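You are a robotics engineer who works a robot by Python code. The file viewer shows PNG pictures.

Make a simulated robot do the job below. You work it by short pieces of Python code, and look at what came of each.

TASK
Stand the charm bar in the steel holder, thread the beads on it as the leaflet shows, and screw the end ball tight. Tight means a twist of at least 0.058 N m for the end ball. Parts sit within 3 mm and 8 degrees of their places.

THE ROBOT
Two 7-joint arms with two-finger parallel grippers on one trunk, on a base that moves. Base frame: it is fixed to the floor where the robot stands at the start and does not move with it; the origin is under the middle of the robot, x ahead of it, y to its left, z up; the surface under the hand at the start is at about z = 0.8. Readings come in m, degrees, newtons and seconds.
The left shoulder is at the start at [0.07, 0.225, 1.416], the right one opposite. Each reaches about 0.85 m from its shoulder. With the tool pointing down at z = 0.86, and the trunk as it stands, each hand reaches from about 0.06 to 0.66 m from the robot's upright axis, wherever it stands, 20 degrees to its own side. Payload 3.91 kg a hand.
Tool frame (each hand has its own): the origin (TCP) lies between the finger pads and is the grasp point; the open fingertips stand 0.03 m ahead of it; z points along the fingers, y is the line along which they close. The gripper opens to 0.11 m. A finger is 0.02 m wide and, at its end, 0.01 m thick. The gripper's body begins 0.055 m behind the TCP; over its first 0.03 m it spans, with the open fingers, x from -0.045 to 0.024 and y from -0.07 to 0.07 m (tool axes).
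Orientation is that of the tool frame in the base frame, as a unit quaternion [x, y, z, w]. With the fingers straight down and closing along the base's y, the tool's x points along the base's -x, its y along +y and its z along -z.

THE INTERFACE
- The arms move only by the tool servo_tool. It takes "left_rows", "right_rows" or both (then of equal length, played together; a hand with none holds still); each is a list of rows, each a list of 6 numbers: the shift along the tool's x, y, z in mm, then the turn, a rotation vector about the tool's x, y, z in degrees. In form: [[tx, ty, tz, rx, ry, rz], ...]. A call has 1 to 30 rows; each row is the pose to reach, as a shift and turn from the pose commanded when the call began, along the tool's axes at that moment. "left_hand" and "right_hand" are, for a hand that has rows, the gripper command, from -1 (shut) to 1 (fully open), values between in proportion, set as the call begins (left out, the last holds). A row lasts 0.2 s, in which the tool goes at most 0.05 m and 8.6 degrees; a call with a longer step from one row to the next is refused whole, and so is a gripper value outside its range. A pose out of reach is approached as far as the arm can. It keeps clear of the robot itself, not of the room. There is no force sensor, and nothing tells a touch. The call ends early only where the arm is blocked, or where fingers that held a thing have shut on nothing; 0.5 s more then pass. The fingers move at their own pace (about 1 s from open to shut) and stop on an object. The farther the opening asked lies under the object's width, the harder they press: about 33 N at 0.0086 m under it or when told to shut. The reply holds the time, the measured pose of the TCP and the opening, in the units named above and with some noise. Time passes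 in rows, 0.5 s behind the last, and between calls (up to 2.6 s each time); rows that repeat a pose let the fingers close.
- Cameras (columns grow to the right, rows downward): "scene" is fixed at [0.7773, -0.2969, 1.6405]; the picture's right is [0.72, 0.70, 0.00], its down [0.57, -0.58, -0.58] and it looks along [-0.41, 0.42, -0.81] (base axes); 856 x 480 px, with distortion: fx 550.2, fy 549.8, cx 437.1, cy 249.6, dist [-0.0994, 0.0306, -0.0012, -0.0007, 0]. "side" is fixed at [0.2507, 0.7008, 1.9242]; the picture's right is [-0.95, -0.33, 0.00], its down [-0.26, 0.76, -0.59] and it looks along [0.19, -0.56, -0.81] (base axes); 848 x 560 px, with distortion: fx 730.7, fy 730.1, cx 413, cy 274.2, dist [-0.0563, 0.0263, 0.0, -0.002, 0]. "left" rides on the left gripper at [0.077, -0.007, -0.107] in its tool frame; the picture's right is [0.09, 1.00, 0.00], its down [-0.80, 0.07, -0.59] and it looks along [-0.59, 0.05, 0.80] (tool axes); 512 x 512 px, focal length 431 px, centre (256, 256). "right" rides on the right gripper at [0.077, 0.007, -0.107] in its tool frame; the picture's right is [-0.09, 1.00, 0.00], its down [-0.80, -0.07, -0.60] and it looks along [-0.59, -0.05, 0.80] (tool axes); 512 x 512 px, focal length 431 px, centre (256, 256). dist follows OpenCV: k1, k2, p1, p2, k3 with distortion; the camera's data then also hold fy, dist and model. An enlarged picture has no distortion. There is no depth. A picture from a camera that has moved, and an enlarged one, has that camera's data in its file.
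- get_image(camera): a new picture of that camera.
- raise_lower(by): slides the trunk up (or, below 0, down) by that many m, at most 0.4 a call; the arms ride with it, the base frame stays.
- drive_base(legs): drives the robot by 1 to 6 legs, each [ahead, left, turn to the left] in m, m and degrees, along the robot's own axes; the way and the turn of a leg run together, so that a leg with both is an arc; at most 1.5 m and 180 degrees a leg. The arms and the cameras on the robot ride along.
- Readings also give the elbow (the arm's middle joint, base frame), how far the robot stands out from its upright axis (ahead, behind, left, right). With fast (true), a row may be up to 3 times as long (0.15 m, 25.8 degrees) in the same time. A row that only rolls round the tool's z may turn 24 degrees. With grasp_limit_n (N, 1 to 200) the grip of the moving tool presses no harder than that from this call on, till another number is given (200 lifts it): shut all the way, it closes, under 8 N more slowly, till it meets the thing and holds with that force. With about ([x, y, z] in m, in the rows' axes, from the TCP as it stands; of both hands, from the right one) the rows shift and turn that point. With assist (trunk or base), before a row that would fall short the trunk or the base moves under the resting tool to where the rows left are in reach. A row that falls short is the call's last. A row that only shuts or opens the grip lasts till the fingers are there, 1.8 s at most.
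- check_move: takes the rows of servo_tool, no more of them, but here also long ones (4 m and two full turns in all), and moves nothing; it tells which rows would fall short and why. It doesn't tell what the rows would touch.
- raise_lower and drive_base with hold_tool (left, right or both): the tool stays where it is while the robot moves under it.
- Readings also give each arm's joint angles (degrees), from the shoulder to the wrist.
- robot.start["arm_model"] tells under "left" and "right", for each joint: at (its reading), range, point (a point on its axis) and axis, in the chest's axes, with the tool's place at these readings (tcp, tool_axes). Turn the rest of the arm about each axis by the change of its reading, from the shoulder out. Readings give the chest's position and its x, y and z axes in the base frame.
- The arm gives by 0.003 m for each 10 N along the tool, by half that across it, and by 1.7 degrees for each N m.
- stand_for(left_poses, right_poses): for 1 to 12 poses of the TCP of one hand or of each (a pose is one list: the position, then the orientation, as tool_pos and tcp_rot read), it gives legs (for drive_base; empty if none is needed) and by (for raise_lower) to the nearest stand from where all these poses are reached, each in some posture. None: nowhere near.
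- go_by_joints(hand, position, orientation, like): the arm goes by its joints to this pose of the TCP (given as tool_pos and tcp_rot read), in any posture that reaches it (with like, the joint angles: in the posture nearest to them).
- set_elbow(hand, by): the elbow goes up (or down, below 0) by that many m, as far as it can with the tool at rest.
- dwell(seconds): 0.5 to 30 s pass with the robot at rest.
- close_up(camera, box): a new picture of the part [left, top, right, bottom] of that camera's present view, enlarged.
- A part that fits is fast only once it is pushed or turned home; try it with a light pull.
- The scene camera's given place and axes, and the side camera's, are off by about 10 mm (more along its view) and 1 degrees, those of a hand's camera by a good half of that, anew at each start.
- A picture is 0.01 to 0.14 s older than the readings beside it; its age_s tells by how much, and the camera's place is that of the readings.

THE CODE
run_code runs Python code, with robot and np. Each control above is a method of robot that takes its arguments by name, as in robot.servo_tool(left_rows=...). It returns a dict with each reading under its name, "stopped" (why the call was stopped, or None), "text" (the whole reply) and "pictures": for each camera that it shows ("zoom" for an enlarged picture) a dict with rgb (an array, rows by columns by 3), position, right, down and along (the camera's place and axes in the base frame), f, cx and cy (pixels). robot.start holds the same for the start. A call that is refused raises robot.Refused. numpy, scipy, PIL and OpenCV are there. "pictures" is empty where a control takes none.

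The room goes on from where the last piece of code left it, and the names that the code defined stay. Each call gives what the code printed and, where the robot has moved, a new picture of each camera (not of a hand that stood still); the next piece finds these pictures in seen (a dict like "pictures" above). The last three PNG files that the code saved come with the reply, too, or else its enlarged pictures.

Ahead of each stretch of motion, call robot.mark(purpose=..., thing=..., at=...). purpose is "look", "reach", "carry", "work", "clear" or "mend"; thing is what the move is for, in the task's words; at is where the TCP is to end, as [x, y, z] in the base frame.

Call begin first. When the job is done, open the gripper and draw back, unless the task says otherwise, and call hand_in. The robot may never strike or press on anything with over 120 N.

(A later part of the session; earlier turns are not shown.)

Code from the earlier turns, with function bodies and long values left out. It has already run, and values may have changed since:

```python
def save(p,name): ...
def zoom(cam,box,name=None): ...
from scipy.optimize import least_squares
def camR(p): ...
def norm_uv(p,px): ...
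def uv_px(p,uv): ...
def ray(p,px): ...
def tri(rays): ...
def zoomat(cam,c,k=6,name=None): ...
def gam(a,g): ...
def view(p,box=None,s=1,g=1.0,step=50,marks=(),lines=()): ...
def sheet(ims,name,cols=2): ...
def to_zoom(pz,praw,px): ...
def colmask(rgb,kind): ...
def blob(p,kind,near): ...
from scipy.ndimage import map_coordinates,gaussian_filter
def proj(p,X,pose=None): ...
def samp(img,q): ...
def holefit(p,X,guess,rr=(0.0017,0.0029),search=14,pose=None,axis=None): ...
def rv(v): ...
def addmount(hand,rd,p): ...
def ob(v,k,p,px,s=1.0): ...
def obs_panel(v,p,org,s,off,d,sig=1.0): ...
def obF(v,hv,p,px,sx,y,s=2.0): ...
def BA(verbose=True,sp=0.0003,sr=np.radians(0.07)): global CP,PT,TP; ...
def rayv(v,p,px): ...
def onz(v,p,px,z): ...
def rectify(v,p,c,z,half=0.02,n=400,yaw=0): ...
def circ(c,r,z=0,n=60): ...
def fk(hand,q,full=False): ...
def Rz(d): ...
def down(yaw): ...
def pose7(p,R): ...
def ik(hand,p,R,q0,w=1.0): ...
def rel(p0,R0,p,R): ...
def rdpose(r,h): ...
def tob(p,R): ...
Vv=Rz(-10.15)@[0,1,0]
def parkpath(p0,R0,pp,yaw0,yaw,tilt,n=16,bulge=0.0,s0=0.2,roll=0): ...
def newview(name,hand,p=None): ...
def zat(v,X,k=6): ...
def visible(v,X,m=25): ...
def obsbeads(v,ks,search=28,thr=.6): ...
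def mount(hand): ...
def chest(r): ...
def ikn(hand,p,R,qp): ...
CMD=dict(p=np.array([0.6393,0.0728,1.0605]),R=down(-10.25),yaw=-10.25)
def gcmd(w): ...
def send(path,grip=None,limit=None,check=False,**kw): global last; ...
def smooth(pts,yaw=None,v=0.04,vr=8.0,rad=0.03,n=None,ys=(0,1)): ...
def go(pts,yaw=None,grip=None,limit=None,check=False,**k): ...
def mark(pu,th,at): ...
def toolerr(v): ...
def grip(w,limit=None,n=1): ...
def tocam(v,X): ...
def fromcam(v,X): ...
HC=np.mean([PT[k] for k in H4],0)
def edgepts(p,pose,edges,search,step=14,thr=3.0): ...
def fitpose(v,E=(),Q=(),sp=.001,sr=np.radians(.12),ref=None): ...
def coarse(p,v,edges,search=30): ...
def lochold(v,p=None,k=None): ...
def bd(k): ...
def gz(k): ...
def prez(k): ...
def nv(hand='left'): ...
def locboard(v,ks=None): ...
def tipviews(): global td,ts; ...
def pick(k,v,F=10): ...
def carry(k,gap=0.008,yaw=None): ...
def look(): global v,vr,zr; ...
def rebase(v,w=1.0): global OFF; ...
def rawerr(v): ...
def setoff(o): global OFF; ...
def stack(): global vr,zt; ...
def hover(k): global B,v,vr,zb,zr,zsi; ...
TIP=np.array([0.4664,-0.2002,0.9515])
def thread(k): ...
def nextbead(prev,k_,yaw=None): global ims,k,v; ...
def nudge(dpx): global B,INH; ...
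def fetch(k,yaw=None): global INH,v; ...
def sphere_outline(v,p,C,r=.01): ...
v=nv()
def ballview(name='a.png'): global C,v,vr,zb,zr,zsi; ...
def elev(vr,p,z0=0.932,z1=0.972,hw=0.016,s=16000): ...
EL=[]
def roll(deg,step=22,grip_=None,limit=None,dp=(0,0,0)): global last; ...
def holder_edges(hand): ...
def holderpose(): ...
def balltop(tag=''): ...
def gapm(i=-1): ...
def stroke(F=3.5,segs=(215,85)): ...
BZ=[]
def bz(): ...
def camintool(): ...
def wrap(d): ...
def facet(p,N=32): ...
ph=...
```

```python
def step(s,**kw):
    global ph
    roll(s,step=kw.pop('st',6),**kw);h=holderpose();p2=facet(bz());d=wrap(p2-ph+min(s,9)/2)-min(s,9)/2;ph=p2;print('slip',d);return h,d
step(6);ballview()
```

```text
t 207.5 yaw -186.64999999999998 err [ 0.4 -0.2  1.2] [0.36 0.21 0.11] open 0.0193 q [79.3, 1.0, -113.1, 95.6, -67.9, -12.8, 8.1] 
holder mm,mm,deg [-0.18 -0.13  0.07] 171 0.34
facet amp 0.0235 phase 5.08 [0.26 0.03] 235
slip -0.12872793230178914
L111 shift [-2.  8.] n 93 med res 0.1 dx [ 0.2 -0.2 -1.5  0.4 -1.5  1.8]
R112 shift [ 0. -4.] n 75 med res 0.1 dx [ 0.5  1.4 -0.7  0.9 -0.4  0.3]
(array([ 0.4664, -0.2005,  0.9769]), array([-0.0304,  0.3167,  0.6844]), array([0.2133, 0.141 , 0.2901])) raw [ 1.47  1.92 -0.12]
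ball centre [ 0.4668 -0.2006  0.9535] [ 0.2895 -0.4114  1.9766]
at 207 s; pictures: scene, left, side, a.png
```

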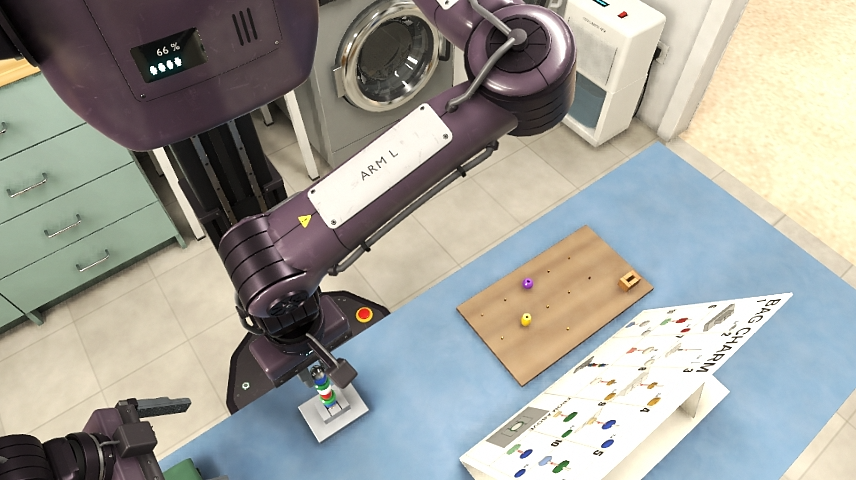

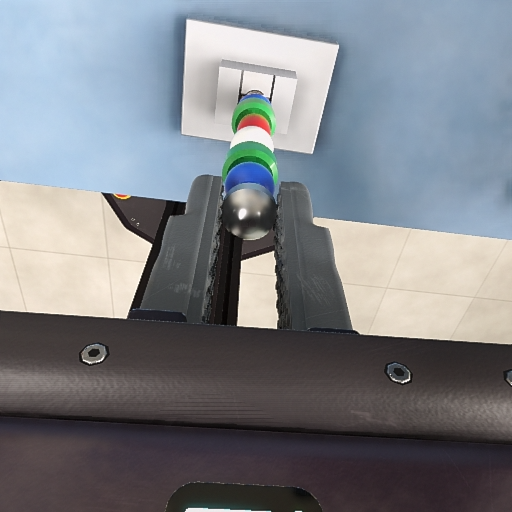

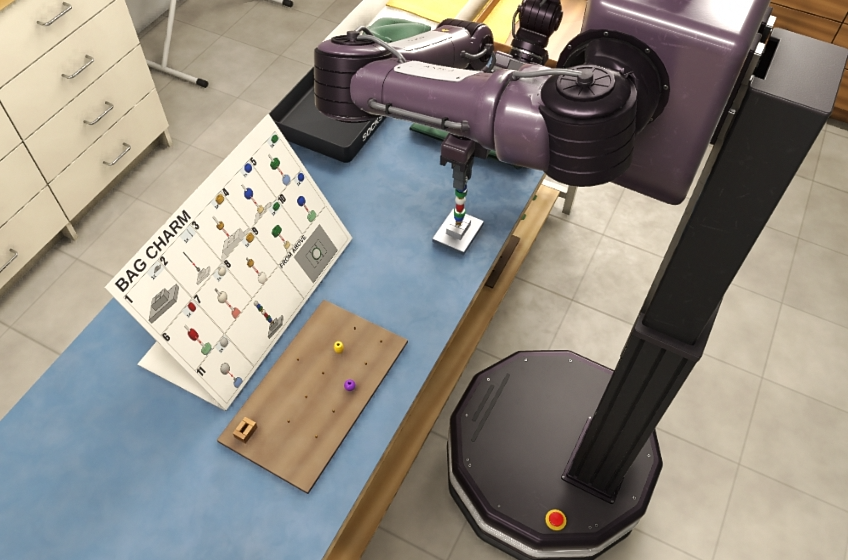

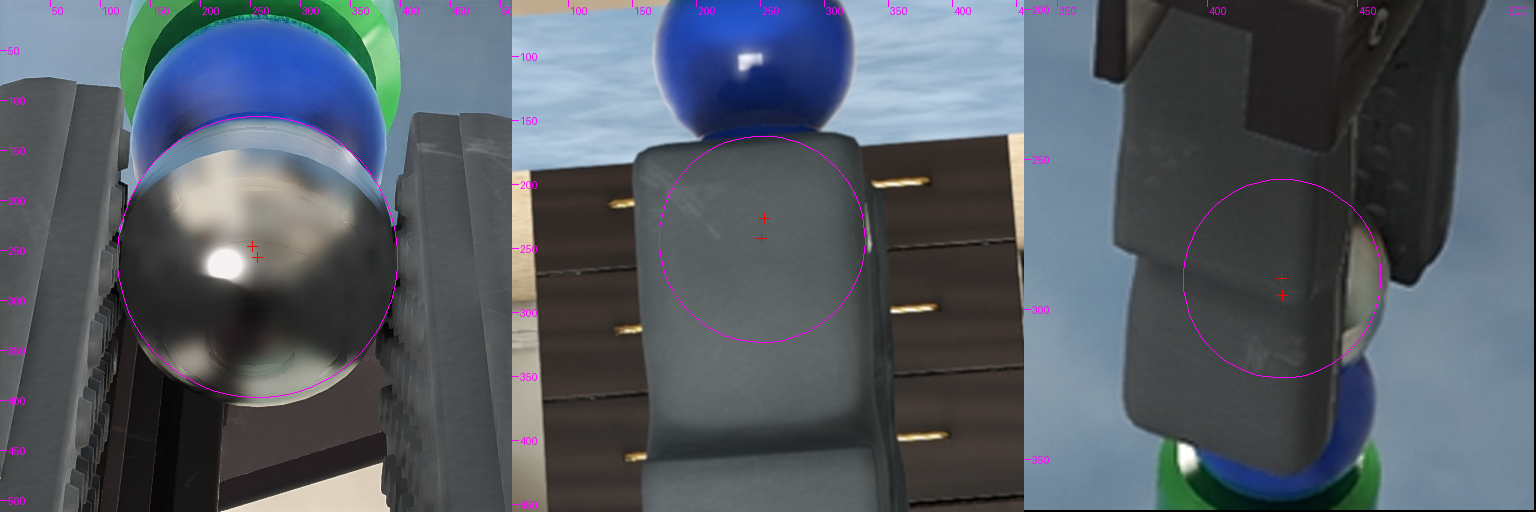

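```python
for s in (17,17,17):
    h,d=step(s,st=9)
    if abs(h[2])>.4 or abs(d)>1.8: break
ballview();balltop()
```

```text
t 208.3 yaw -203.64999999999998 err [ 0.3 -0.6  0.8] [-0.18  0.27 -0.14] open 0.0194 q [81.4, 0.3, -115.3, 96.1, -65.3, -11.1, -8.2] 
holder mm,mm,deg [-0.14 -0.13 -0.02] 169 0.4
facet amp 0.0276 phase 1.73 [-0.08  0.08] 242
slip -3.3465702969272977
L113 shift [-1.  2.] n 92 med res 0.12 dx [-0.3  0.1 -1.  -0.4 -0.8 -0.1]
R114 shift [ 1. -3.] n 77 med res 0.09 dx [ 0.5  1.3 -0.7  0.8 -0.1  0.3]
(array([ 0.4664, -0.2011,  0.9766]), array([-0.026 , -0.208 ,  0.3732]), array([-0.1946,  0.3124,  0.0431])) raw [ 1.47  1.39 -0.43]
ball centre [ 0.4667 -0.2014  0.9532] [ 0.1576 -1.243   1.666 ]
 top edges []
at 208 s; pictures: scene, left, side, a.png, b.png
```

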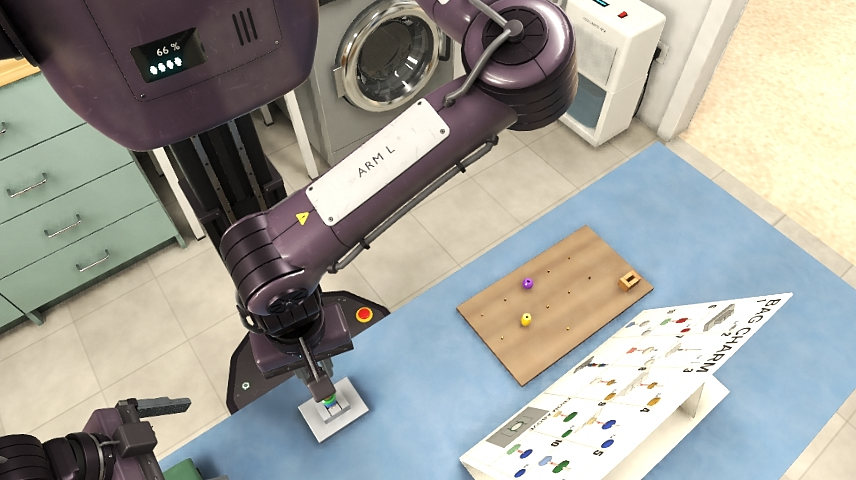

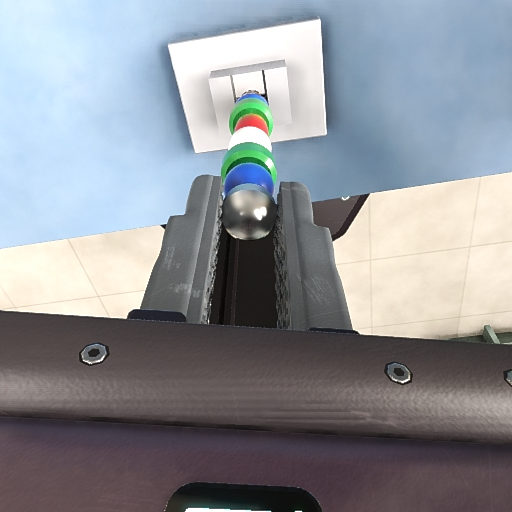

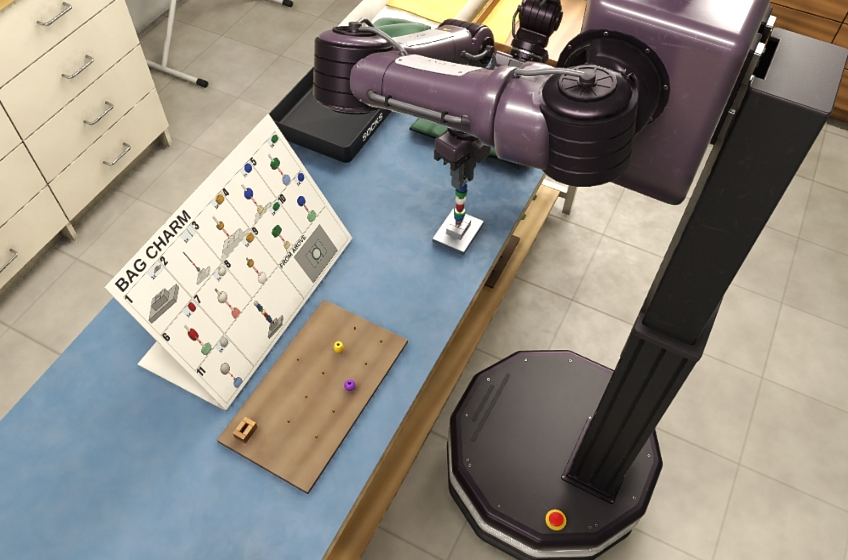

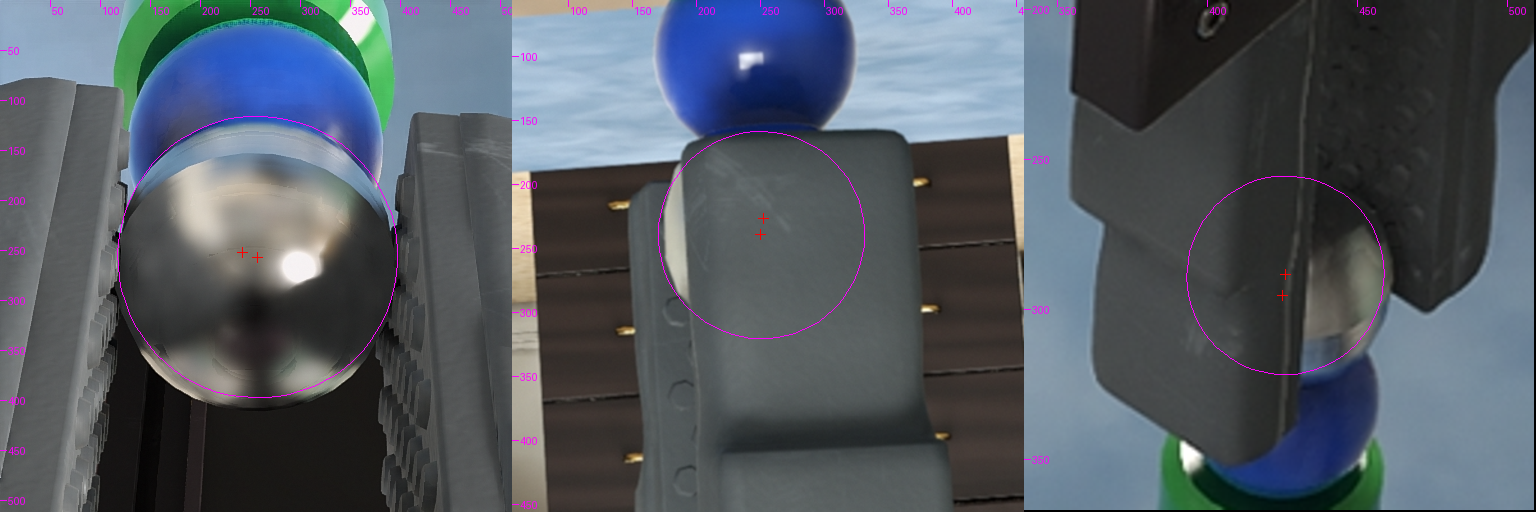

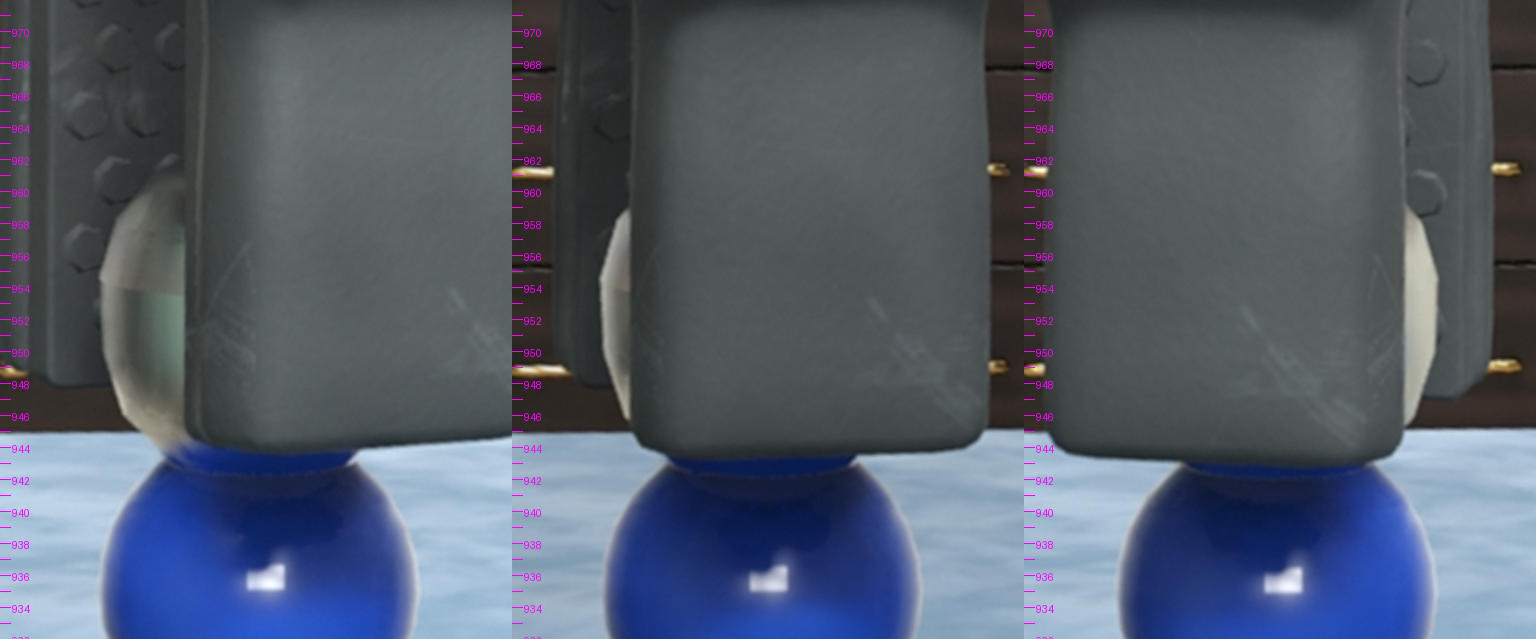

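```python
h,d=step(8,st=8);ballview()
```

```text
t 209.3 yaw -211.64999999999998 err [0.6 0.3 0.7] [-0.19  0.17 -0.26] open 0.0188 q [82.5, -0.1, -116.5, 96.6, -64.1, -10.5, -15.6] 
holder mm,mm,deg [-0.17 -0.12 -0.04] 169 0.49
facet amp 0.0225 phase -1.24 [ 0.03 -0.04] 245
slip -2.9692584292538218
L115 shift [2. 0.] n 90 med res 0.15 dx [-0.   0.4 -0.5 -0.  -0.7  0.7]
R116 shift [ 1. -3.] n 77 med res 0.12 dx [ 0.5  1.2 -0.8  1.2 -0.5  0.1]
(array([ 0.4664, -0.1999,  0.9761]), array([ 0.0473,  0.9869, -0.1749]), array([-0.2992,  0.1901, -0.1304])) raw [ 1.55  2.59 -0.97]
ball centre [ 0.4667 -0.2003  0.9526] [ 0.2354 -0.1487  1.1198]
at 209 s; pictures: scene, left, side, a.png
```

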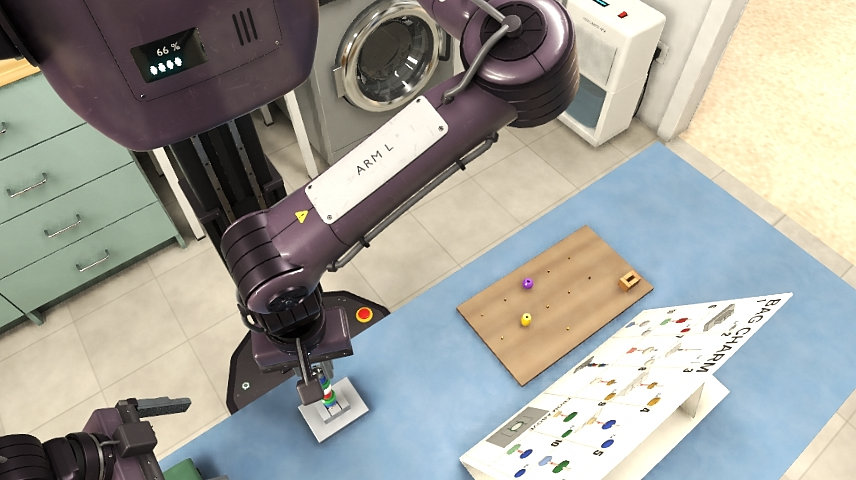

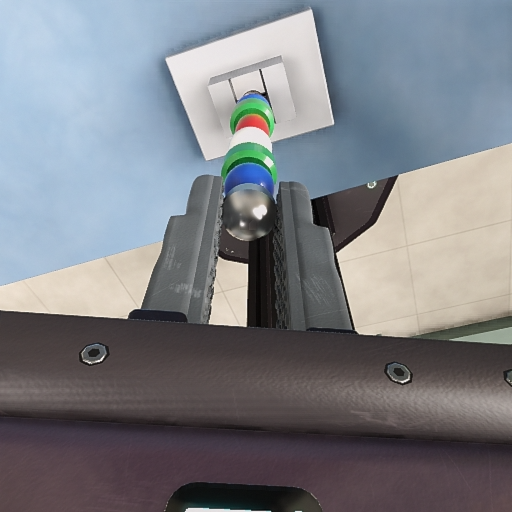

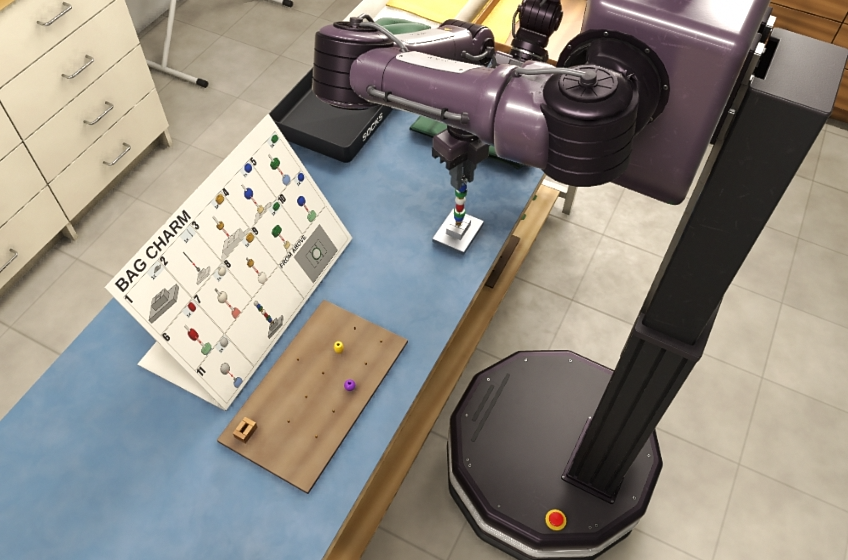

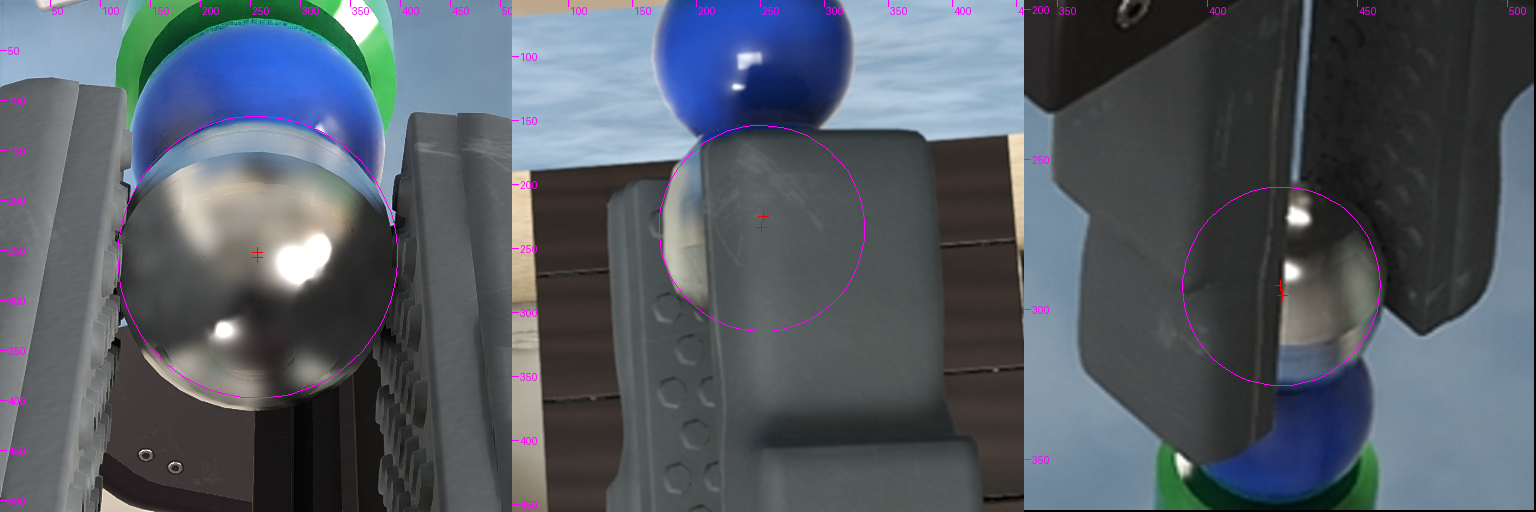

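```python
balltop();zA=TP[v][1][2];facet(bz());pA=CMD['p'].copy()
send([(pA-[0,0,d/1e3],CMD['R']) for d in [2,4]])
ph=facet(bz());ballview();balltop();holderpose();print('hand sank mm',(zA-TP[v][1][2])*1e3)
sheet([view(p,(56,56,456,456),s=1.28,step=0) for p in BZ[-2:]],'a.png',3)
```

```text
top edges []
facet amp 0.0266 phase -1.33 [ 0.03 -0.03] 245
t 210.0 rows 2 pos [ 0.4661 -0.2025  0.9764] err mm [-0.3 -1.6  4.1] deg [-0.47  0.01 -0.26] open 0.0188 q [82.3, -0.3, -116.6, 96.2, -64.0, -10.6, -15.8] trunk 0.029  
facet amp 0.0178 phase -1.18 [-0.39  0.09] 213
L117 shift [2. 3.] n 95 med res 0.25 dx [ 0.   0.4 -0.9 -0.3 -0.7  0.3]
R118 shift [ 1. -4.] n 76 med res 0.12 dx [ 0.5  1.4 -0.7  0.9 -0.5  0.4]
(array([ 0.4662, -0.2012,  0.975 ]), array([-0.1582, -0.3202,  2.7097]), array([-0.2312,  0.0418, -0.2052])) raw [1.34 1.28 1.91]
ball centre [ 0.4666 -0.2016  0.9515] [ 0.0901 -1.4286  0.0047]
 top edges []
holder mm,mm,deg [-0.17 -0.12 -0.04] 168 0.48
hand sank mm 1.115426801763575
at 210 s; pictures: scene, side, b.png, a.png
```

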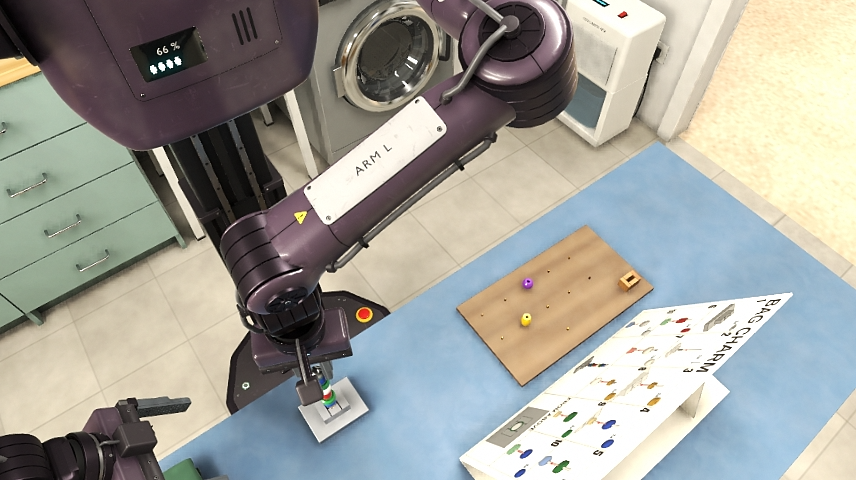

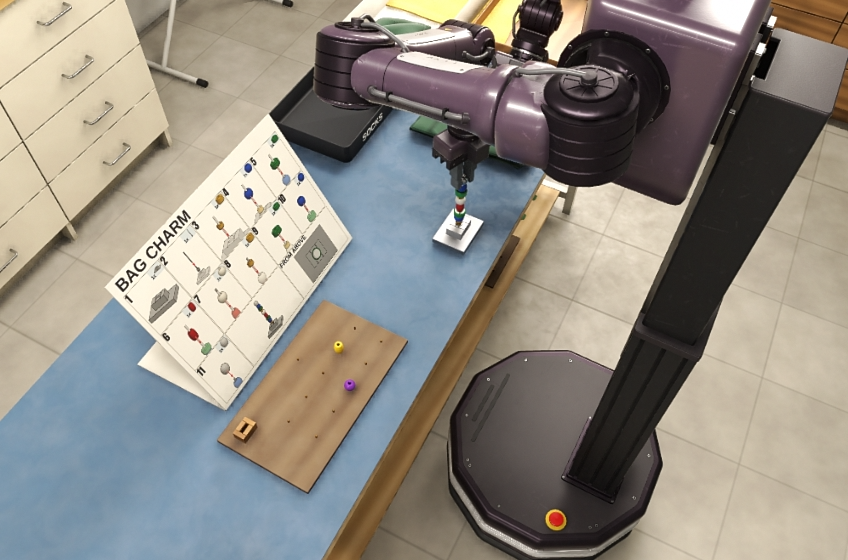

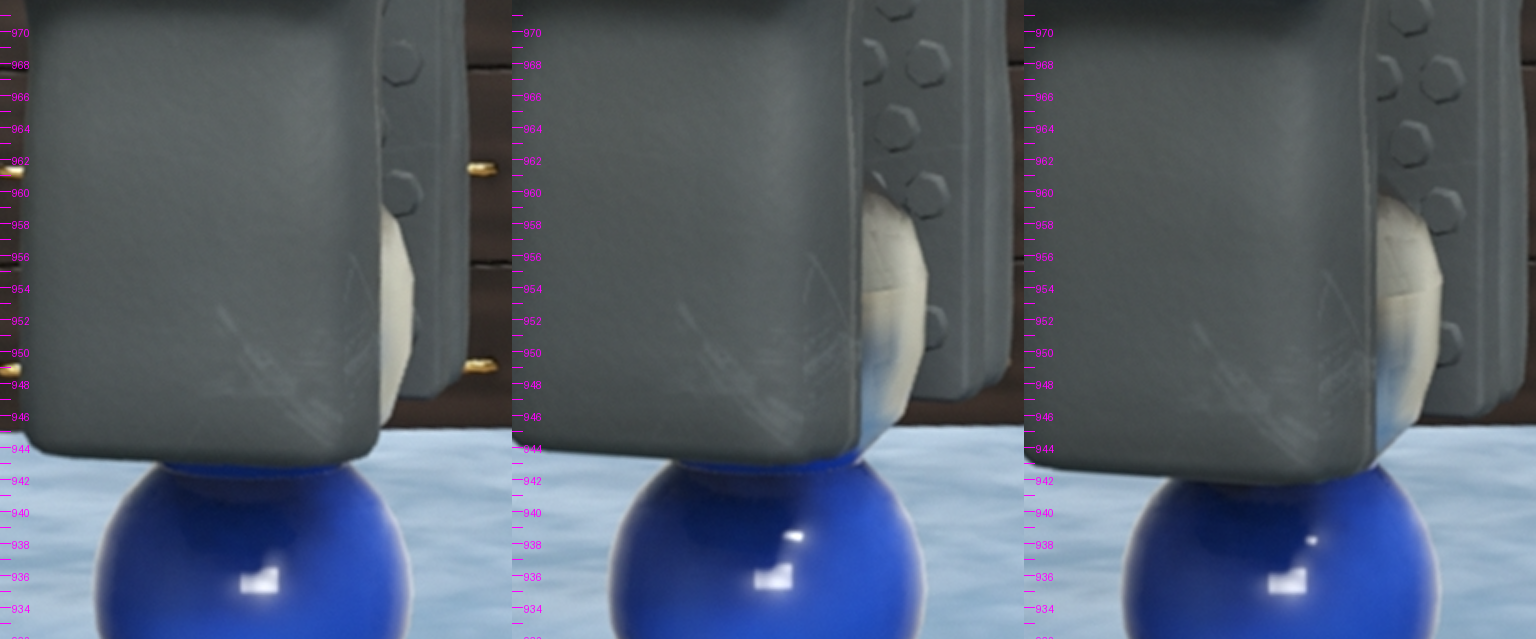

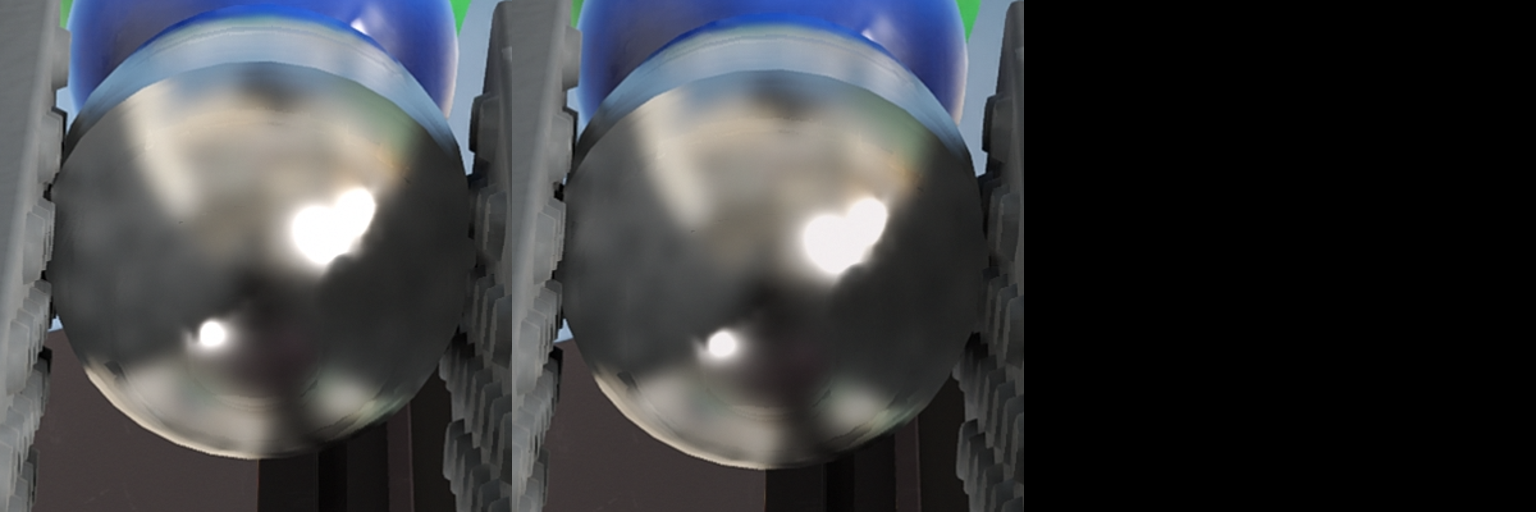

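```python
tot=0
for i in range(5):
    h,d=step(8,st=8,dp=np.array([0,0,.0028 if i==0 else 0]));tot=tot+8 if d<-6.5 else 0
    if abs(h[2])>.5 or tot>=24: break
ballview();balltop()
try: gapm()
except Exception as e: print(e)
```

```text
t 211.0 yaw -219.64999999999998 err [-0.7 -1.4  1.1] [-0.22  0.08  0.03] open 0.0188 q [83.3, -0.9, -117.6, 96.5, -63.0, -9.7, -22.7] 
holder mm,mm,deg [-0.16 -0.13 -0.03] 181 0.48
facet amp 0.0243 phase -2.06 [-0.56  0.09] 217
slip -0.8891752418405723
t 211.7 yaw -227.64999999999998 err [-0.8 -1.9  0.8] [-0.01  0.26  0.  ] open 0.0188 q [84.3, -1.6, -118.7, 96.5, -62.1, -8.7, -29.9] 
holder mm,mm,deg [-0.14 -0.13 -0.02] 189 0.4
facet amp 0.0278 phase -2.48 [-0.55  0.08] 223
slip -0.41618555026522586
t 212.4 yaw -235.64999999999998 err [-0.8 -2.1  0.9] [ 0.11  0.46 -0.04] open 0.0189 q [86.0, -2.8, -120.6, 96.6, -60.2, -7.1, -36.9] 
holder mm,mm,deg [-0.14 -0.14 -0.02] 189 0.39
facet amp 0.0230 phase -4.60 [-0.38  0.1 ] 216
slip -2.122135220853947
t 213.1 yaw -243.64999999999998 err [-0.6 -1.7  1. ] [0.12 0.19 0.21] open 0.0189 q [87.1, -3.3, -121.7, 97.0, -58.9, -6.5, -43.9] 
holder mm,mm,deg [-0.15 -0.15 -0.03] 190 0.39
facet amp 0.0144 phase 2.35 [0.14 0.07] 218
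slip -4.298903103276775
t 213.7 yaw -251.64999999999998 err [-0.8 -2.4  1. ] [0.36 0.3  0.04] open 0.0192 q [88.1, -4.3, -122.7, 96.9, -57.9, -5.5, -51.0] 
holder mm,mm,deg [-0.14 -0.15 -0.04] 191 0.39
facet amp 0.0132 phase -3.30 [0.04 0.08] 235
slip -5.651924438035614
L119 shift [  9. -15.] n 83 med res 0.08 dx [ 0.1  2.1 -1.1  1.  -0.5  0.5]
R120 shift [ 1. -3.] n 84 med res 0.13 dx [ 0.6  1.3 -0.7  0.9 -0.6  0.5]
(array([ 0.4656, -0.2018,  0.9755]), array([-0.8036, -0.9187,  0.4775]), array([0.2955, 0.1744, 0.2971])) raw [ 0.7   0.68 -0.32]
ball centre [ 0.4656 -0.2022  0.9521] [-0.9179 -1.9754  0.5688]
 top edges [(963.09, 21.5), (962.78, 15.4)]
ball top 963.16  blue rim 943.53  blue highlight 938.25  top-rim 19.62  top-hl 24.90
at 214 s; pictures: scene, left, side, a.png, b.png
```

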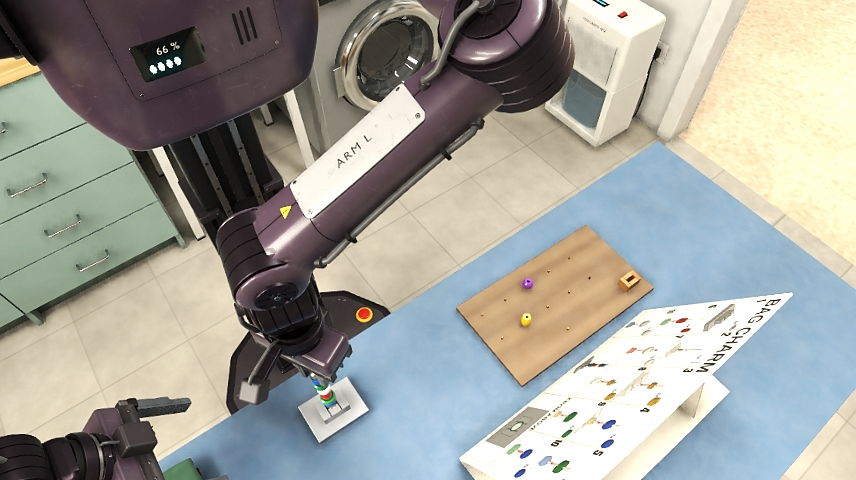

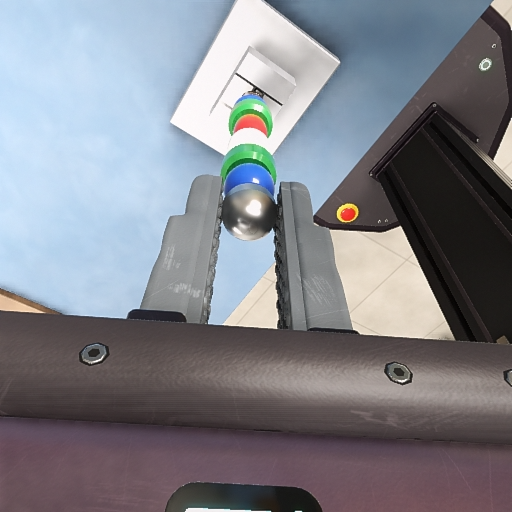

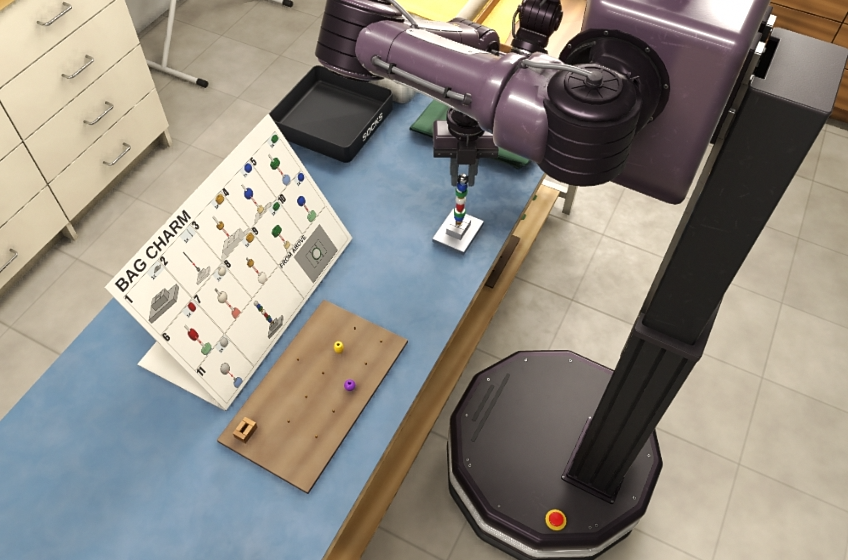

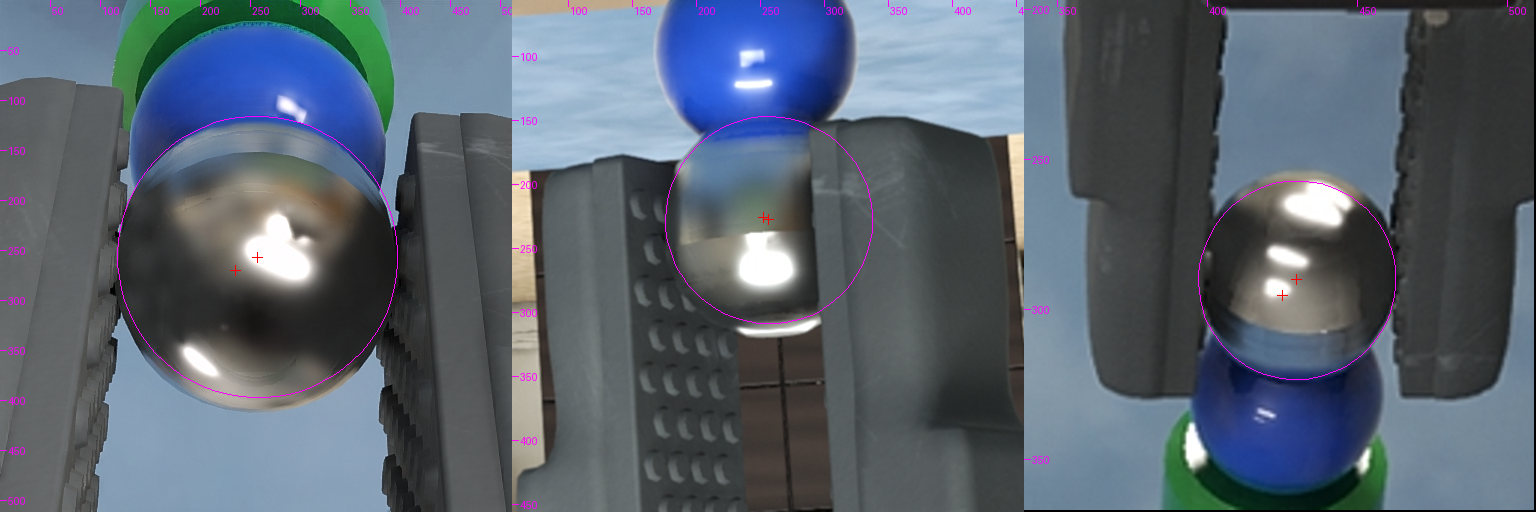

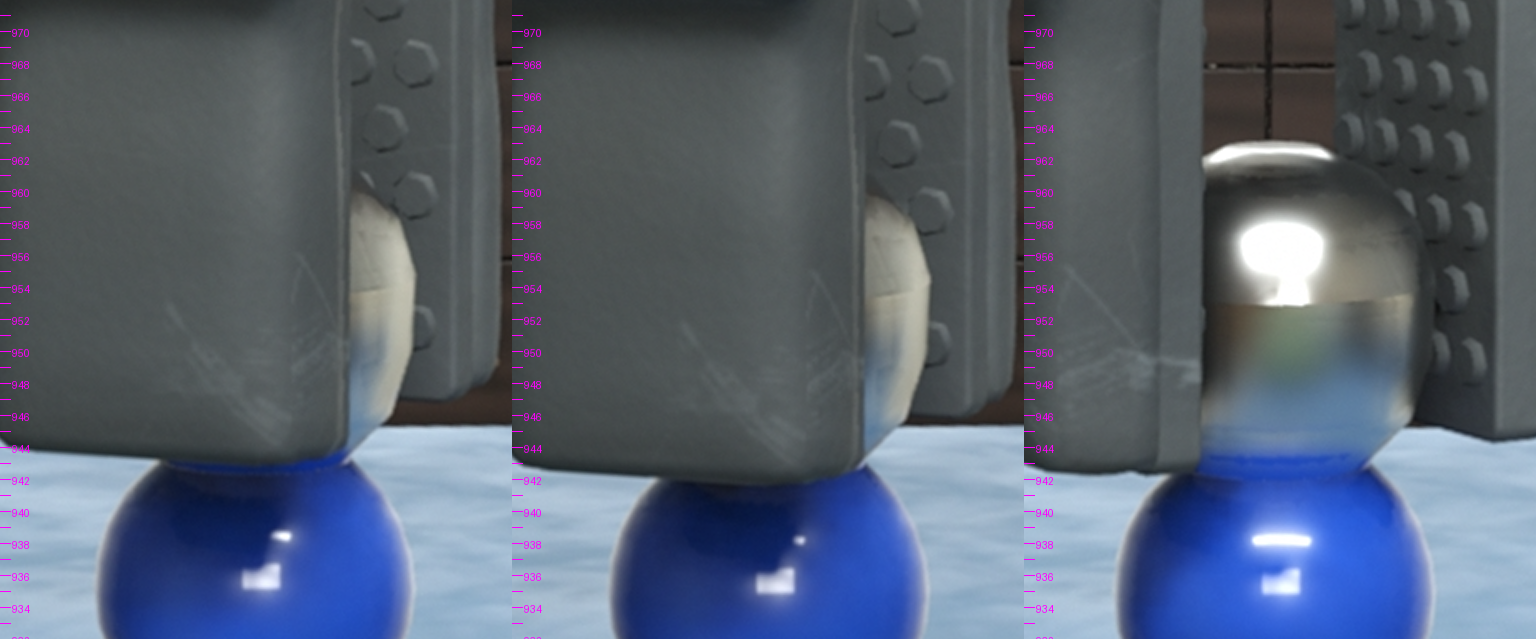

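```python
for i in range(3):
    h,d=step(8,st=8);tot=tot+8 if d<-6.5 else 0
    if abs(h[2])>.5 or tot>=16: break
ballview();balltop()
try: gapm()
except Exception as e: print(e)
```

```text
t 214.6 yaw -259.65 err [-0.8 -1.8  1.2] [ 0.    0.   -0.05] open 0.0194 q [89.4, -4.9, -124.0, 97.6, -56.4, -5.1, -58.4] 
holder mm,mm,deg [-0.14 -0.15 -0.05] 190 0.38
facet amp 0.0198 phase 3.16 [0.49 0.05] 244
slip -4.7845201211709565
t 215.2 yaw -267.65 err [-0.8 -2.2  1.9] [ 0.24 -0.08 -0.08] open 0.0196 q [90.5, -5.8, -125.1, 97.6, -55.2, -4.1, -65.5] 
holder mm,mm,deg [-0.14 -0.15 -0.05] 191 0.38
facet amp 0.0184 phase -4.63 [0.45 0.04] 245
slip -7.796268321110849
t 216.1 yaw -275.65 err [-1.  -2.2  1.7] [0.01 0.16 0.22] open 0.0193 q [91.6, -6.2, -126.2, 97.9, -53.6, -3.1, -72.7] 
holder mm,mm,deg [-0.13 -0.15 -0.06] 191 0.39
facet amp 0.0136 phase -1.67 [1.02 0.04] 225
slip -8.285754170287811
L121 shift [ 4. -9.] n 79 med res 0.07 dx [ 0.5  1.1 -1.1  0.9 -0.5  0.9]
R122 shift [ 1. -3.] n 84 med res 0.1 dx [ 0.5  1.4 -0.6  0.3 -0.5  0.2]
(array([ 0.4659, -0.2009,  0.9759]), array([-0.4571, -0.0748,  0.841 ]), array([0.0358, 0.2887, 0.2504])) raw [1.04 1.53 0.04]
ball centre [ 0.4657 -0.2014  0.9524] [-0.8325 -1.2237  0.9353]
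 top edges [(963.09, 23.2)]
ball top 963.09  blue rim 943.47  blue highlight 938.21  top-rim 19.62  top-hl 24.88
at 216 s; pictures: scene, left, side, a.png, b.png
```

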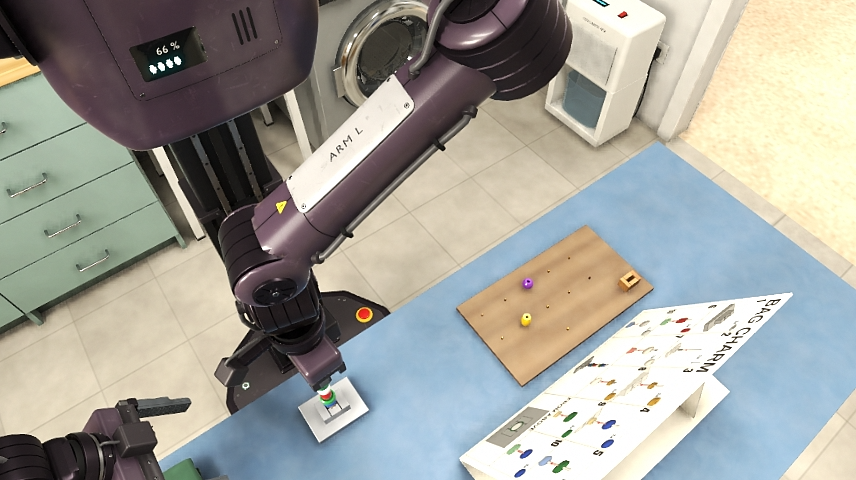

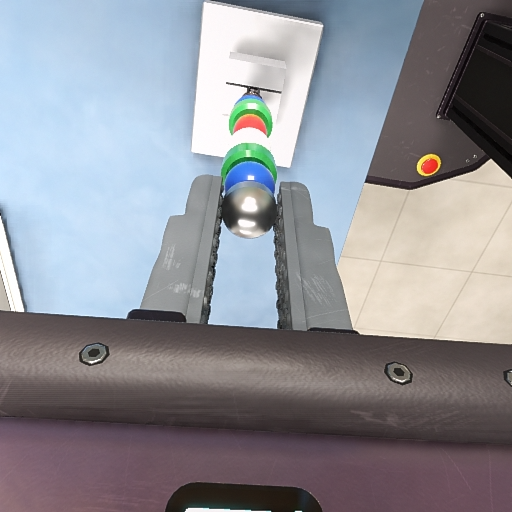

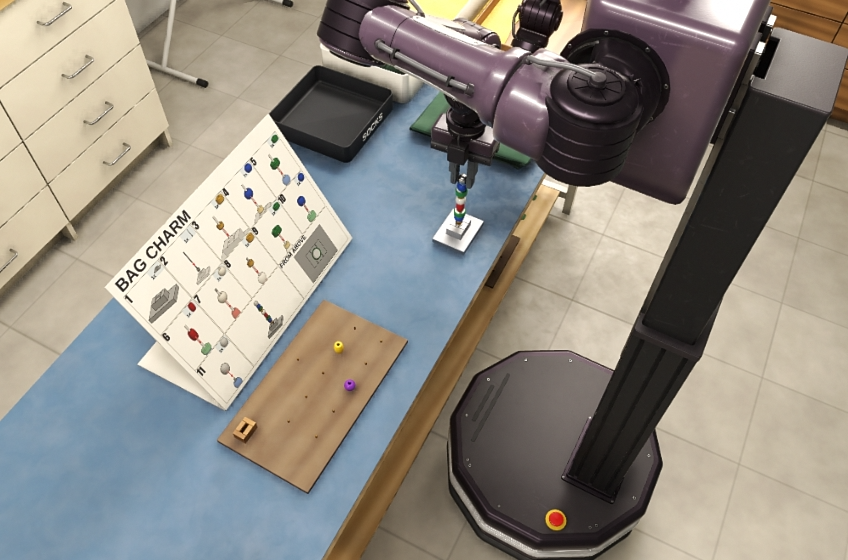

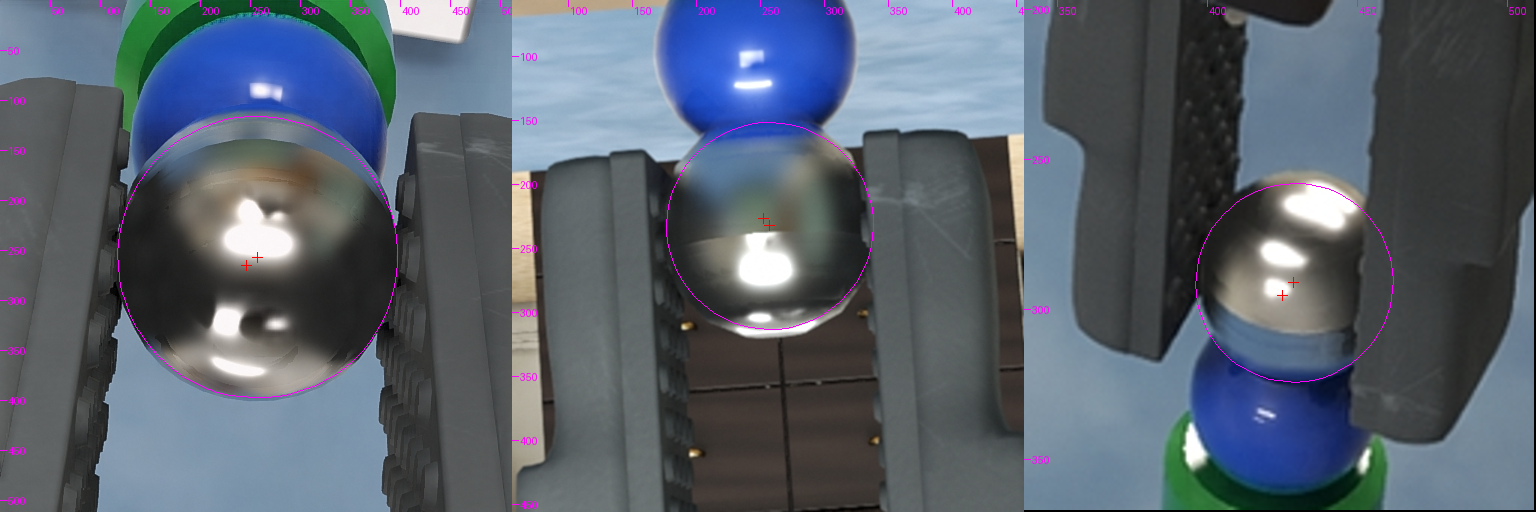

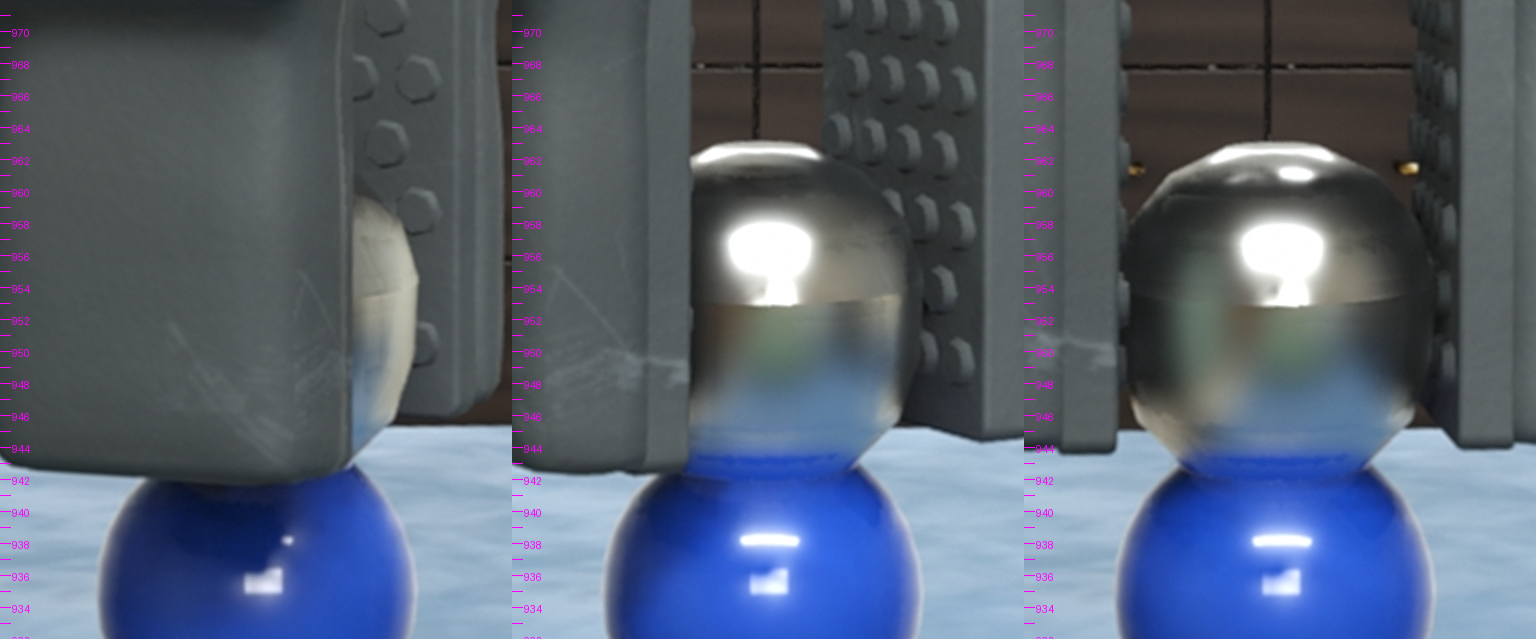

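```python
tgt=CMD['p']+0.10*Vv+[0,0,.085]
mark('clear','end ball',tgt)
grip(0.045)
go([CMD['p']+[0,0,.06],tgt],v=0.03,rad=0.03,grip=0.11,check=True)
holderpose()
vr=nv('right');lochold(vr);zf_=zoom('right',[145,85,370,310]);zr=zat(vr,TIP+[0,0,.004]);balltop();gapm()
zc=zat(vr,HC+[0,0,.005]);zs_=zat('scene',np.r_[HC[:2],0.89]);zd=zat('side',np.r_[HC[:2],0.89])
C0=np.r_[HC[:2],0.9531]
sheet([view(zf_,step=0).rotate(180),view(zc,step=0,marks=[proj(zc,HC+[0,0,.0028],CP[vr])]).rotate(180),EL[-1]],'a.png',3)
sheet([view(zs_,step=0,lines=[sphere_outline('scene',zs_,C0,.0102)]),view(zd,step=0,lines=[sphere_outline('side',zd,C0,.0102)])],'b.png',2)
```

```text
t 216.9 rows 1 pos [ 0.4651 -0.2028  0.9759] err mm [-1.3 -1.9  0.8] deg [0.09 0.24 0.22] open 0.0452 q [91.5, -6.3, -126.2, 97.7, -53.6, -3.0, -72.7] trunk 0.029  
t 218.9 rows 8 pos [ 0.4828 -0.1036  1.0612] err mm [-1.2 -1.2  1.1] deg [-0.24  0.09  0.06] open 0.11 q [105.7, 15.0, -124.3, 121.4, -56.4, -1.8, -74.1] trunk 0.029  
holder mm,mm,deg [-0.14 -0.12 -0.03] 191 0.41
R123 shift [ 1. -4.] n 80 med res 0.12 dx [ 0.5  1.4 -0.7  0.9 -0.6  0.4]
 top edges [(963.16, 23.0)]
ball top 963.16  blue rim 943.66  blue highlight 938.39  top-rim 19.50  top-hl 24.77
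at 219 s; pictures: scene, left, side, a.png, b.png
```

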